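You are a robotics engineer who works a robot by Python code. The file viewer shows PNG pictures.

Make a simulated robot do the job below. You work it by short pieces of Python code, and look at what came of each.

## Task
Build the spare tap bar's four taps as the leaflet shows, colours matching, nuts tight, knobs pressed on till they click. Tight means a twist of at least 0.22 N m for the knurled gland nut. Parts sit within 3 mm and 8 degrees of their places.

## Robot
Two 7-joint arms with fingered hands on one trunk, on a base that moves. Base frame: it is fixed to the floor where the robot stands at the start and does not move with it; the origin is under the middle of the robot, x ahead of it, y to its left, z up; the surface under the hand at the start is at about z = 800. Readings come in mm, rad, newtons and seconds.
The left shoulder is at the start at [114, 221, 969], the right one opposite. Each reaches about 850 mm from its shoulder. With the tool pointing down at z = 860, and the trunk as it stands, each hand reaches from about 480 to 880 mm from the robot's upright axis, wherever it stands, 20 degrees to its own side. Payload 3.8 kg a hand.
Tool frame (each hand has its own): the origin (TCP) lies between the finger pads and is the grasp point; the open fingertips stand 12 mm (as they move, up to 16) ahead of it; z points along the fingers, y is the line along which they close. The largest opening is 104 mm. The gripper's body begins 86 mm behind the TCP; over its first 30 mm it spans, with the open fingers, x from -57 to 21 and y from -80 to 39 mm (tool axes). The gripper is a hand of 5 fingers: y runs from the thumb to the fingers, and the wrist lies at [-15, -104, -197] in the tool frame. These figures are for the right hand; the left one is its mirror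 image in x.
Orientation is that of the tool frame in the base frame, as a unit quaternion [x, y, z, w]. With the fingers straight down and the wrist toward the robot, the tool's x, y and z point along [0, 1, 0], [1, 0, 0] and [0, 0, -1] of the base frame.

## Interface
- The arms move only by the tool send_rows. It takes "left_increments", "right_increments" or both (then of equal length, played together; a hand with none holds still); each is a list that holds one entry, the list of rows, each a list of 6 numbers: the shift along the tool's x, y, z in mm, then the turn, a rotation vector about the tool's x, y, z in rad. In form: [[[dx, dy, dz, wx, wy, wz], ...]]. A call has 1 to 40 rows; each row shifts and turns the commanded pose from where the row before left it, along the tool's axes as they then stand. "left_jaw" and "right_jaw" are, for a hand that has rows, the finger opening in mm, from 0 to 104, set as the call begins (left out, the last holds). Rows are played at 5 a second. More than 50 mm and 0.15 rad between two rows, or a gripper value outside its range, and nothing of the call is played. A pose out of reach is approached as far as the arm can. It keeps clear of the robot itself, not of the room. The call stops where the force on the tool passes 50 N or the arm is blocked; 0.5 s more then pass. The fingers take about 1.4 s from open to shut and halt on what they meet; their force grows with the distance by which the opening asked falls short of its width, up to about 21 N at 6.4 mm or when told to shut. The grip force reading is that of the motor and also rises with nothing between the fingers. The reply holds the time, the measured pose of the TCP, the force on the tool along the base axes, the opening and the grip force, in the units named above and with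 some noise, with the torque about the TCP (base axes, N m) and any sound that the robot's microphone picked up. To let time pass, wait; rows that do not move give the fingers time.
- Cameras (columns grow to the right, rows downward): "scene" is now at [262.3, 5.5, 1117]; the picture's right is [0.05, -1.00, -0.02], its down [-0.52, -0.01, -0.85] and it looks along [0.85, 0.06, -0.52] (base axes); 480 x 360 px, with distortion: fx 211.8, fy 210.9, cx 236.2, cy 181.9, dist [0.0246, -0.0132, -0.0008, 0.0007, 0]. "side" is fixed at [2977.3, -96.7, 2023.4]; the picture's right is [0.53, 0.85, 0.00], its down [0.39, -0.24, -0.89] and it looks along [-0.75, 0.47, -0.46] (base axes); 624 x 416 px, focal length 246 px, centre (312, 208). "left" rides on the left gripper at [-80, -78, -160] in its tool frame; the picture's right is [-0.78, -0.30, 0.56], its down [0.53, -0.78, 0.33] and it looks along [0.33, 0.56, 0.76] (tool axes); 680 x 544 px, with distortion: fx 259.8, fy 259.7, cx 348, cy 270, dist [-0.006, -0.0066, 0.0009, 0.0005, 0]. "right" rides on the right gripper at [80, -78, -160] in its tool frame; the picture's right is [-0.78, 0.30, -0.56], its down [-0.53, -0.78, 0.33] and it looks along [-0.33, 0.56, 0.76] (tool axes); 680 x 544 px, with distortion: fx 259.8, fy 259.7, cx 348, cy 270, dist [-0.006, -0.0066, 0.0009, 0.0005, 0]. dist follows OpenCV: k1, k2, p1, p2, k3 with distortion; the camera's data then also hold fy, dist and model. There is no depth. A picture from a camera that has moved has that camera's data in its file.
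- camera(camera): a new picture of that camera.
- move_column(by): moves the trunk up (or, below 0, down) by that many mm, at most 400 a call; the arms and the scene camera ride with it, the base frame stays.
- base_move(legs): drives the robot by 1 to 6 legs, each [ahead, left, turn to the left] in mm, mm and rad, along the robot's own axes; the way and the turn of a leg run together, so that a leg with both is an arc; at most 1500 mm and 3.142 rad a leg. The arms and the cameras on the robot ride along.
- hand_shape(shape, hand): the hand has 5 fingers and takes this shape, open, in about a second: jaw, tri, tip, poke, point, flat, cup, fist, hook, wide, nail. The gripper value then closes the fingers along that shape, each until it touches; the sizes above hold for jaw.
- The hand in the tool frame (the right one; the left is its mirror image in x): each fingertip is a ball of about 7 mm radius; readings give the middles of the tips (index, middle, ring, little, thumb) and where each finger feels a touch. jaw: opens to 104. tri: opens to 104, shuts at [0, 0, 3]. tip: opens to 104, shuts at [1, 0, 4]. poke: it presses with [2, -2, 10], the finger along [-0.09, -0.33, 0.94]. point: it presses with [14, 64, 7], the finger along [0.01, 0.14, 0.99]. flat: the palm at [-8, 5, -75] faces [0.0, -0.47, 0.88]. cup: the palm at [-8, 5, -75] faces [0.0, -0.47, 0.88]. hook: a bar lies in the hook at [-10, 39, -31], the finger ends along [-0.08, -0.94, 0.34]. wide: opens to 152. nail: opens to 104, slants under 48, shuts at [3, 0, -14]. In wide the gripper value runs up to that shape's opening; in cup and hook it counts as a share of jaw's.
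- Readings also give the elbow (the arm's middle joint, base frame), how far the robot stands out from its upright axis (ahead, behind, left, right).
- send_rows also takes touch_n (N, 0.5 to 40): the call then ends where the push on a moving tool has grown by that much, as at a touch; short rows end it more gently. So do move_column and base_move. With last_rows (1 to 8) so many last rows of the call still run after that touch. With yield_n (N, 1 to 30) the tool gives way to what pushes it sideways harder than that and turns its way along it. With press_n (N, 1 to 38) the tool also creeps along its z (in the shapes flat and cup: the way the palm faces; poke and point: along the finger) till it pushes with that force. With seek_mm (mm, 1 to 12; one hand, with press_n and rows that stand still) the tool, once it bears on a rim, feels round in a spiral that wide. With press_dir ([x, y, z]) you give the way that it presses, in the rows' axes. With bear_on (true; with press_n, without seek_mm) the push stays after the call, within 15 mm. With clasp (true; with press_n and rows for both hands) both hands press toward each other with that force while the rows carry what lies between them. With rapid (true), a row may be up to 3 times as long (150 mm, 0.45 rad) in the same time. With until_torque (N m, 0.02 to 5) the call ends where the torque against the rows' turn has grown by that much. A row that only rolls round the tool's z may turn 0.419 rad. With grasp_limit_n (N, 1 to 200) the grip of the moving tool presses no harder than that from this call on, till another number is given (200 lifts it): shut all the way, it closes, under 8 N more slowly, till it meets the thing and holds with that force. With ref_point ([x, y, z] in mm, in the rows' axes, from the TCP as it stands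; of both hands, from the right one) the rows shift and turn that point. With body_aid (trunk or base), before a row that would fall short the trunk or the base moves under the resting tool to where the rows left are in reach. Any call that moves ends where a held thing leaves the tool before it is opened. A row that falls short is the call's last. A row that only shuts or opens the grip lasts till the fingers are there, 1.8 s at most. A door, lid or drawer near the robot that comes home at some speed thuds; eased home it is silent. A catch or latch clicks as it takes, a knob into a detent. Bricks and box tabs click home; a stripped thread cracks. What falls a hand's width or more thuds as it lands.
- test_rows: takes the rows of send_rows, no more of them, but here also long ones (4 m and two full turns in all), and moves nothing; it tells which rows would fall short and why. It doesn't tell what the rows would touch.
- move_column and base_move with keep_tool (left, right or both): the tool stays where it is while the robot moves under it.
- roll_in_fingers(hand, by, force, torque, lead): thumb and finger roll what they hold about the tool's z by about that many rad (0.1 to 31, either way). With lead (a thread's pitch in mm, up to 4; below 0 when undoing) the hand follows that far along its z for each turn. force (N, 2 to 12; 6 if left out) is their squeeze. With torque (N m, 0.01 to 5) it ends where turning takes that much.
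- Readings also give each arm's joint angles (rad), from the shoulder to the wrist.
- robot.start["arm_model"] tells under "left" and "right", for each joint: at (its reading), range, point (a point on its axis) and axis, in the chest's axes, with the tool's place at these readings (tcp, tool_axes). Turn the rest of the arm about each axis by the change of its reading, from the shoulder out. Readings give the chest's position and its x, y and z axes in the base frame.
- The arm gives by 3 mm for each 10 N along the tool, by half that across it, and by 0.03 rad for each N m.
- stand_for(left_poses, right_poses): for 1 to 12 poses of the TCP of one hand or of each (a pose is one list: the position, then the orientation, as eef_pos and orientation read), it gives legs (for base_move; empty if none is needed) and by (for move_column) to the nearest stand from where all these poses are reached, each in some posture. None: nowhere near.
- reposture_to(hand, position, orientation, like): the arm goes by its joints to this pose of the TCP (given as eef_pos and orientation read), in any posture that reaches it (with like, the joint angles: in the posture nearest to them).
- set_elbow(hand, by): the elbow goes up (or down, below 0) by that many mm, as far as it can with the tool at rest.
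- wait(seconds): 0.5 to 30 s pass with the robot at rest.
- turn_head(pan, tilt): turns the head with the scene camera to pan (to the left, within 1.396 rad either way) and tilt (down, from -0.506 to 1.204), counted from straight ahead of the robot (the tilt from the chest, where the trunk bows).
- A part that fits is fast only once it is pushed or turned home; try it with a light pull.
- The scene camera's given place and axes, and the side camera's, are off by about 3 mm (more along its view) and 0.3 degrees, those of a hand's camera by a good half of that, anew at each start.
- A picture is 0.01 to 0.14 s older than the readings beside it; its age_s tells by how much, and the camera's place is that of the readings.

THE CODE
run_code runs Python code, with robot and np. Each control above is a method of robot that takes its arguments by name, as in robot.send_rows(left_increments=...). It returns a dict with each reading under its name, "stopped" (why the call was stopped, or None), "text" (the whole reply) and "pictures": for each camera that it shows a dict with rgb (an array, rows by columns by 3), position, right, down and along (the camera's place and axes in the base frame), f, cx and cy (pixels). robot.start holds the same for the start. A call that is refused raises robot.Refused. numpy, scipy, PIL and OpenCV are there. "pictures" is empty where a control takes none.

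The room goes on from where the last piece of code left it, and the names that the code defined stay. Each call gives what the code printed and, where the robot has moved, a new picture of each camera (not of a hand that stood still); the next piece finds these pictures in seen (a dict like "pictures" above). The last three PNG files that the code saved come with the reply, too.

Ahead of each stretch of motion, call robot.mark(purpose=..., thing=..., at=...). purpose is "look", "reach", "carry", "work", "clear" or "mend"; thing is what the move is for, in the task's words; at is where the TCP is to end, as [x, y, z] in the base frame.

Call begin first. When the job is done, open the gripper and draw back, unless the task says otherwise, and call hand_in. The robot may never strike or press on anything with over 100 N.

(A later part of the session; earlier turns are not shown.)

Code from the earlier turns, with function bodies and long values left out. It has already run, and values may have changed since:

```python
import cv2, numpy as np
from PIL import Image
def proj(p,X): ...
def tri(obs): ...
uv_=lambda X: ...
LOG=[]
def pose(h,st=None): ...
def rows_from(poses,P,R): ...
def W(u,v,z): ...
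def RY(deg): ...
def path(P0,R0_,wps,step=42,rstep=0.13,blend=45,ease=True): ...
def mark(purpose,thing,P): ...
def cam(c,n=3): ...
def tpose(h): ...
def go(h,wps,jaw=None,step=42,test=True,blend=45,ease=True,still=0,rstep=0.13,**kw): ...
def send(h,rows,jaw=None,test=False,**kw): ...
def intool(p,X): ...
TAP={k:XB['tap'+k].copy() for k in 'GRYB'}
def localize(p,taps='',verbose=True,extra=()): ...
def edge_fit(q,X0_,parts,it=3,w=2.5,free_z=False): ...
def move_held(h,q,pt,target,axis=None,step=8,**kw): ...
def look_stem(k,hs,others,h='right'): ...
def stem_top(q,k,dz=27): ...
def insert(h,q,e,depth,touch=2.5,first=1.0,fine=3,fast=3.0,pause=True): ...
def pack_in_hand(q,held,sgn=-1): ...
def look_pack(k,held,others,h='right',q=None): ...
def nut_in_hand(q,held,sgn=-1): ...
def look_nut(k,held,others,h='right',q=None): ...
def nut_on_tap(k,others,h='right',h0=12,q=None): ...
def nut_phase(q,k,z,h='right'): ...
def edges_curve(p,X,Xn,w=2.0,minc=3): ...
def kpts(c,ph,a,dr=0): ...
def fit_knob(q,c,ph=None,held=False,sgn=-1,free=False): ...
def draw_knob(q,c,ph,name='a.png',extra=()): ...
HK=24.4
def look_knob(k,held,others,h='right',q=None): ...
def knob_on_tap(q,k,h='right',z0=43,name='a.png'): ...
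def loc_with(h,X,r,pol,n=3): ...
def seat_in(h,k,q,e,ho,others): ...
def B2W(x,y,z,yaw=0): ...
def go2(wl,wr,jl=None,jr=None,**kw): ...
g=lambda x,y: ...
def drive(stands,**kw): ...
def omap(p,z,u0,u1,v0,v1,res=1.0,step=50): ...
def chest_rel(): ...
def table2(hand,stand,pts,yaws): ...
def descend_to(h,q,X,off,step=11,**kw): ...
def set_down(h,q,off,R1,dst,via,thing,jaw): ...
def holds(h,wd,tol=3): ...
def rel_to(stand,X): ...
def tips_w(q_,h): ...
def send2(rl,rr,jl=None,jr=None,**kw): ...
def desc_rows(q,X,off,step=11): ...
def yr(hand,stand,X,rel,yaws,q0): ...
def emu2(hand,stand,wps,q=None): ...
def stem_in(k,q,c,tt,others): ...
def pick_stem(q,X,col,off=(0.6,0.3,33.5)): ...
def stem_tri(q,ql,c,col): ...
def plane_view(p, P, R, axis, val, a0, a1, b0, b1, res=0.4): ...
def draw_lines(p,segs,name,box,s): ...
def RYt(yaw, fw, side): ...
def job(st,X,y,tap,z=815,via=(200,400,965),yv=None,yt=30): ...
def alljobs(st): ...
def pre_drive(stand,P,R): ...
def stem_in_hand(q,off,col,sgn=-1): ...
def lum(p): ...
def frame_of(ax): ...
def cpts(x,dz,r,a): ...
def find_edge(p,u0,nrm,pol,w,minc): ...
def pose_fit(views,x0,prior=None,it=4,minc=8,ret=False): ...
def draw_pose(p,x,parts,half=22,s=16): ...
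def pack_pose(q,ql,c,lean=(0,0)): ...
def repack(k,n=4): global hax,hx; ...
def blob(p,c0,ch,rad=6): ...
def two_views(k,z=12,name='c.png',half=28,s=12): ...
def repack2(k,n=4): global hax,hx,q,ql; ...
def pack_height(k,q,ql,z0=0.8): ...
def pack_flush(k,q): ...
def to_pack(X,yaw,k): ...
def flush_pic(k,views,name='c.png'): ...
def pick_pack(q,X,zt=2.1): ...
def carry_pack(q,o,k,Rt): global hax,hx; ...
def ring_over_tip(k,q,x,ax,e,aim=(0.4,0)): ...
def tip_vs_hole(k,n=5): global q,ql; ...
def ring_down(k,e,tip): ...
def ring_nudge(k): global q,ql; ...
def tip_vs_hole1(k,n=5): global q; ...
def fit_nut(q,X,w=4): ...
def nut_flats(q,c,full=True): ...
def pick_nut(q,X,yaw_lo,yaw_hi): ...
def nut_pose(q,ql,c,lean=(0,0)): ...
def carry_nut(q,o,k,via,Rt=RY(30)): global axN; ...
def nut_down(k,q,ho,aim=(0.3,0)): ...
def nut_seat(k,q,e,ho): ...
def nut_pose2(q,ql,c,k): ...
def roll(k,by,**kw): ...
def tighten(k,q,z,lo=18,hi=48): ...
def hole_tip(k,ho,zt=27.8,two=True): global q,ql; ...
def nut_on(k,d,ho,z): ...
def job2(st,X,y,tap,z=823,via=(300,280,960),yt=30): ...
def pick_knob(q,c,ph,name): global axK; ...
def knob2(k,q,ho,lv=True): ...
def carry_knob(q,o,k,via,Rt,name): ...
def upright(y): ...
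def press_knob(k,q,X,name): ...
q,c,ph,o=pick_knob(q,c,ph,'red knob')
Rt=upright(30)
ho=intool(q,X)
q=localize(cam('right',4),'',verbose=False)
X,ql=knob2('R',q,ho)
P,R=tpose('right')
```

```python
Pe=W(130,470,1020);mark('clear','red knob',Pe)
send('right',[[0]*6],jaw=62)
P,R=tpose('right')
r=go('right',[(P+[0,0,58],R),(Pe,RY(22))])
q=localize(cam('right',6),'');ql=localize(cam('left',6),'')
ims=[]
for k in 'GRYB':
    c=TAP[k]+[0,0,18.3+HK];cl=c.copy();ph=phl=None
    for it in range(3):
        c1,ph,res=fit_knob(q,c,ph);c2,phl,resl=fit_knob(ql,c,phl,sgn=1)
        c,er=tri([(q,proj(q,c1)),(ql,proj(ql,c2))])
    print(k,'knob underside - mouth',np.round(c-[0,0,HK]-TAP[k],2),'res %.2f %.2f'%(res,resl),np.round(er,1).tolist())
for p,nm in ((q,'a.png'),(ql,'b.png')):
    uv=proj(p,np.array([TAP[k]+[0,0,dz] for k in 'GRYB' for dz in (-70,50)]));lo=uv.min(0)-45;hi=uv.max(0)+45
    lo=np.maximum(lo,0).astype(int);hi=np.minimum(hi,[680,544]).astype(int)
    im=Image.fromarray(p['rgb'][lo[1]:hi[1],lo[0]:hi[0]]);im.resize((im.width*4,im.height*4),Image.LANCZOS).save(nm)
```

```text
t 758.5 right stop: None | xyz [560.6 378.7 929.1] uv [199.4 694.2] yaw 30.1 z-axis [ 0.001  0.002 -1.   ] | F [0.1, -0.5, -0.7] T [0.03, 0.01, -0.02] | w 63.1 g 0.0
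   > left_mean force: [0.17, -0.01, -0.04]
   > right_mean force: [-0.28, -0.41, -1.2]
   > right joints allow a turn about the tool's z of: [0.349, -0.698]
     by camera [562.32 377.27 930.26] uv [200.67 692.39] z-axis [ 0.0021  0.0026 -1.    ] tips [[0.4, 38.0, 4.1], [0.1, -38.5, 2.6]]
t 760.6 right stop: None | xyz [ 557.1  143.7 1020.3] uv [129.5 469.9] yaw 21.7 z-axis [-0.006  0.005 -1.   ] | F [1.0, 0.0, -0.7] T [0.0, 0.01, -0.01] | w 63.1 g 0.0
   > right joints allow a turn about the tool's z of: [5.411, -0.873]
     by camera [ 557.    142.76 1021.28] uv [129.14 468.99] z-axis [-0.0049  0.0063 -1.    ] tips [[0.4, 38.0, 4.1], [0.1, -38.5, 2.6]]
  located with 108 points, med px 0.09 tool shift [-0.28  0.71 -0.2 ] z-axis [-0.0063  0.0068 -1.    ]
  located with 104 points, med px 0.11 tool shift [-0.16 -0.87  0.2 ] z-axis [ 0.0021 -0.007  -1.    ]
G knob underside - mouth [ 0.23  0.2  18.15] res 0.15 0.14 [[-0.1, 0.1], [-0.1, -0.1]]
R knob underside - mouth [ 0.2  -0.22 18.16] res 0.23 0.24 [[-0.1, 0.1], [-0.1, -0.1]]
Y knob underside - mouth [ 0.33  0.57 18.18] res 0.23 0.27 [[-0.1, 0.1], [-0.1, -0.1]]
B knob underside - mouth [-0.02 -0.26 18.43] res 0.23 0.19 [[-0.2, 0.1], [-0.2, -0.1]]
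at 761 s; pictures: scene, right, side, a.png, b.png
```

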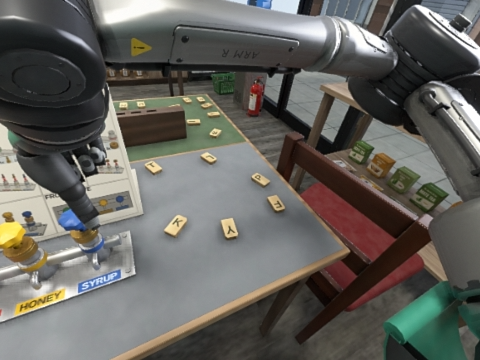

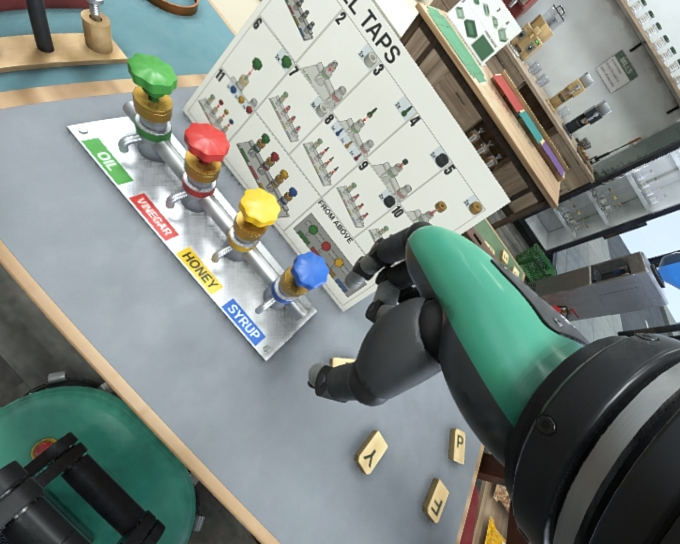

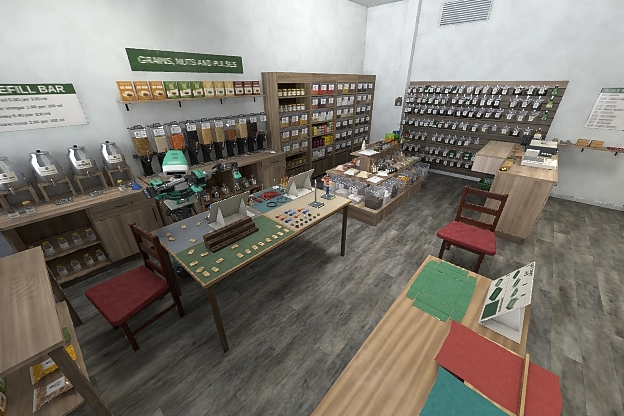

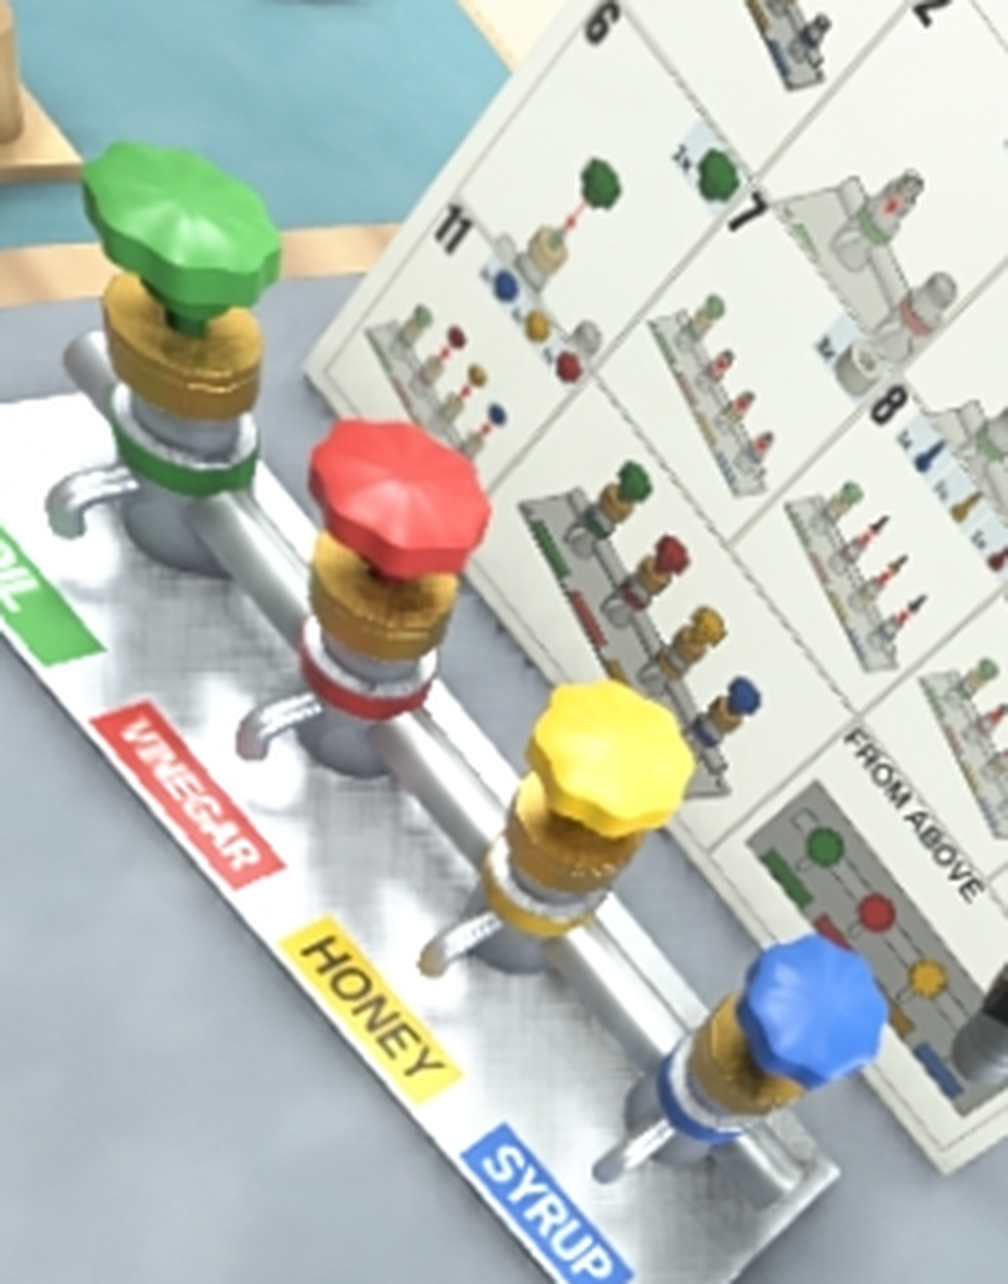

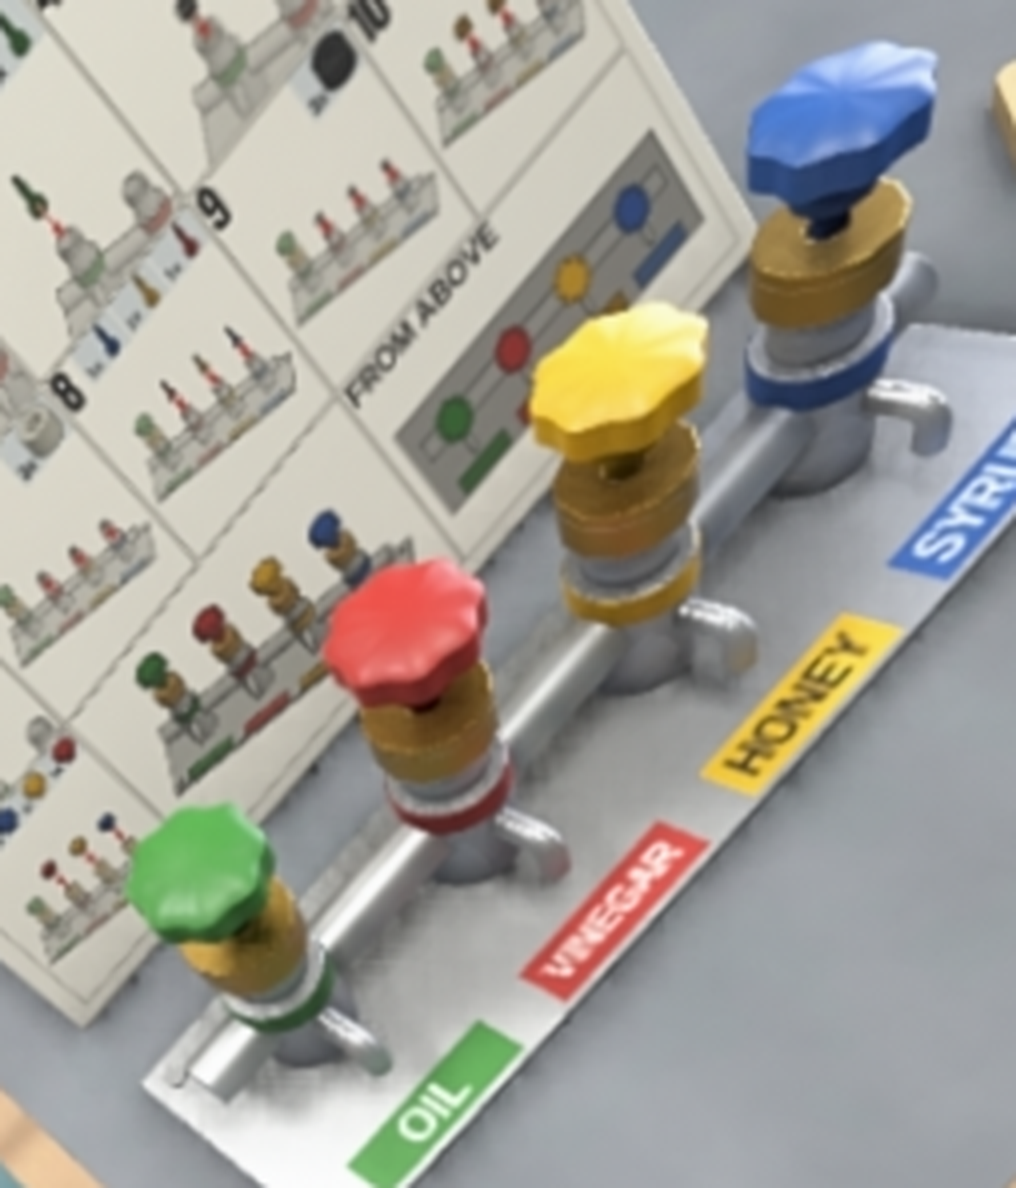

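```python
for r in LOG:
    t=r.get('text','');s=str(r.get('stopped'))
    if 'torque grew' in s: print('torque stop',r['time_s'],np.round(uv_(r['right_eef_pos']),0),r['right_ft_torque'],r['left_ft_torque'])
    for line in t.split('\n'):
        if line.startswith('heard'): print(r['time_s'],line)
    if r.get('stopped') and 'torque grew' not in s and 'as much as was asked' not in s: print('other stop',r['time_s'],s[:140])
```

```text
torque stop 158.2 [200. 782.] [0.03, -0.03, 0.37] [-0.01, 0.0, -0.02]
173.2 heard: snap
177.8 heard: pop
182.9 heard: snap
other stop 396.8 stopped in row 5 (right hand): the held thing left the tool; the commanded pose is now the measured one
torque stop 555.0 [200. 690.] [0.02, -0.04, 0.37] [0.0, 0.0, 0.03]
torque stop 628.5 [199. 599.] [0.0, 0.0, 0.26] [-0.02, -0.02, 0.0]
torque stop 630.4 [198. 599.] [-0.04, 0.04, 0.36] [0.02, -0.01, 0.01]
torque stop 704.3 [199. 511.] [-0.01, -0.05, 0.31] [-0.03, 0.02, 0.0]
717.9 heard: snap
735.5 heard: snap
755.0 heard: snap
at 761 s; pictures: none, as the robot has not moved
```

Request:
hand_in()

```text
Handed in.
```

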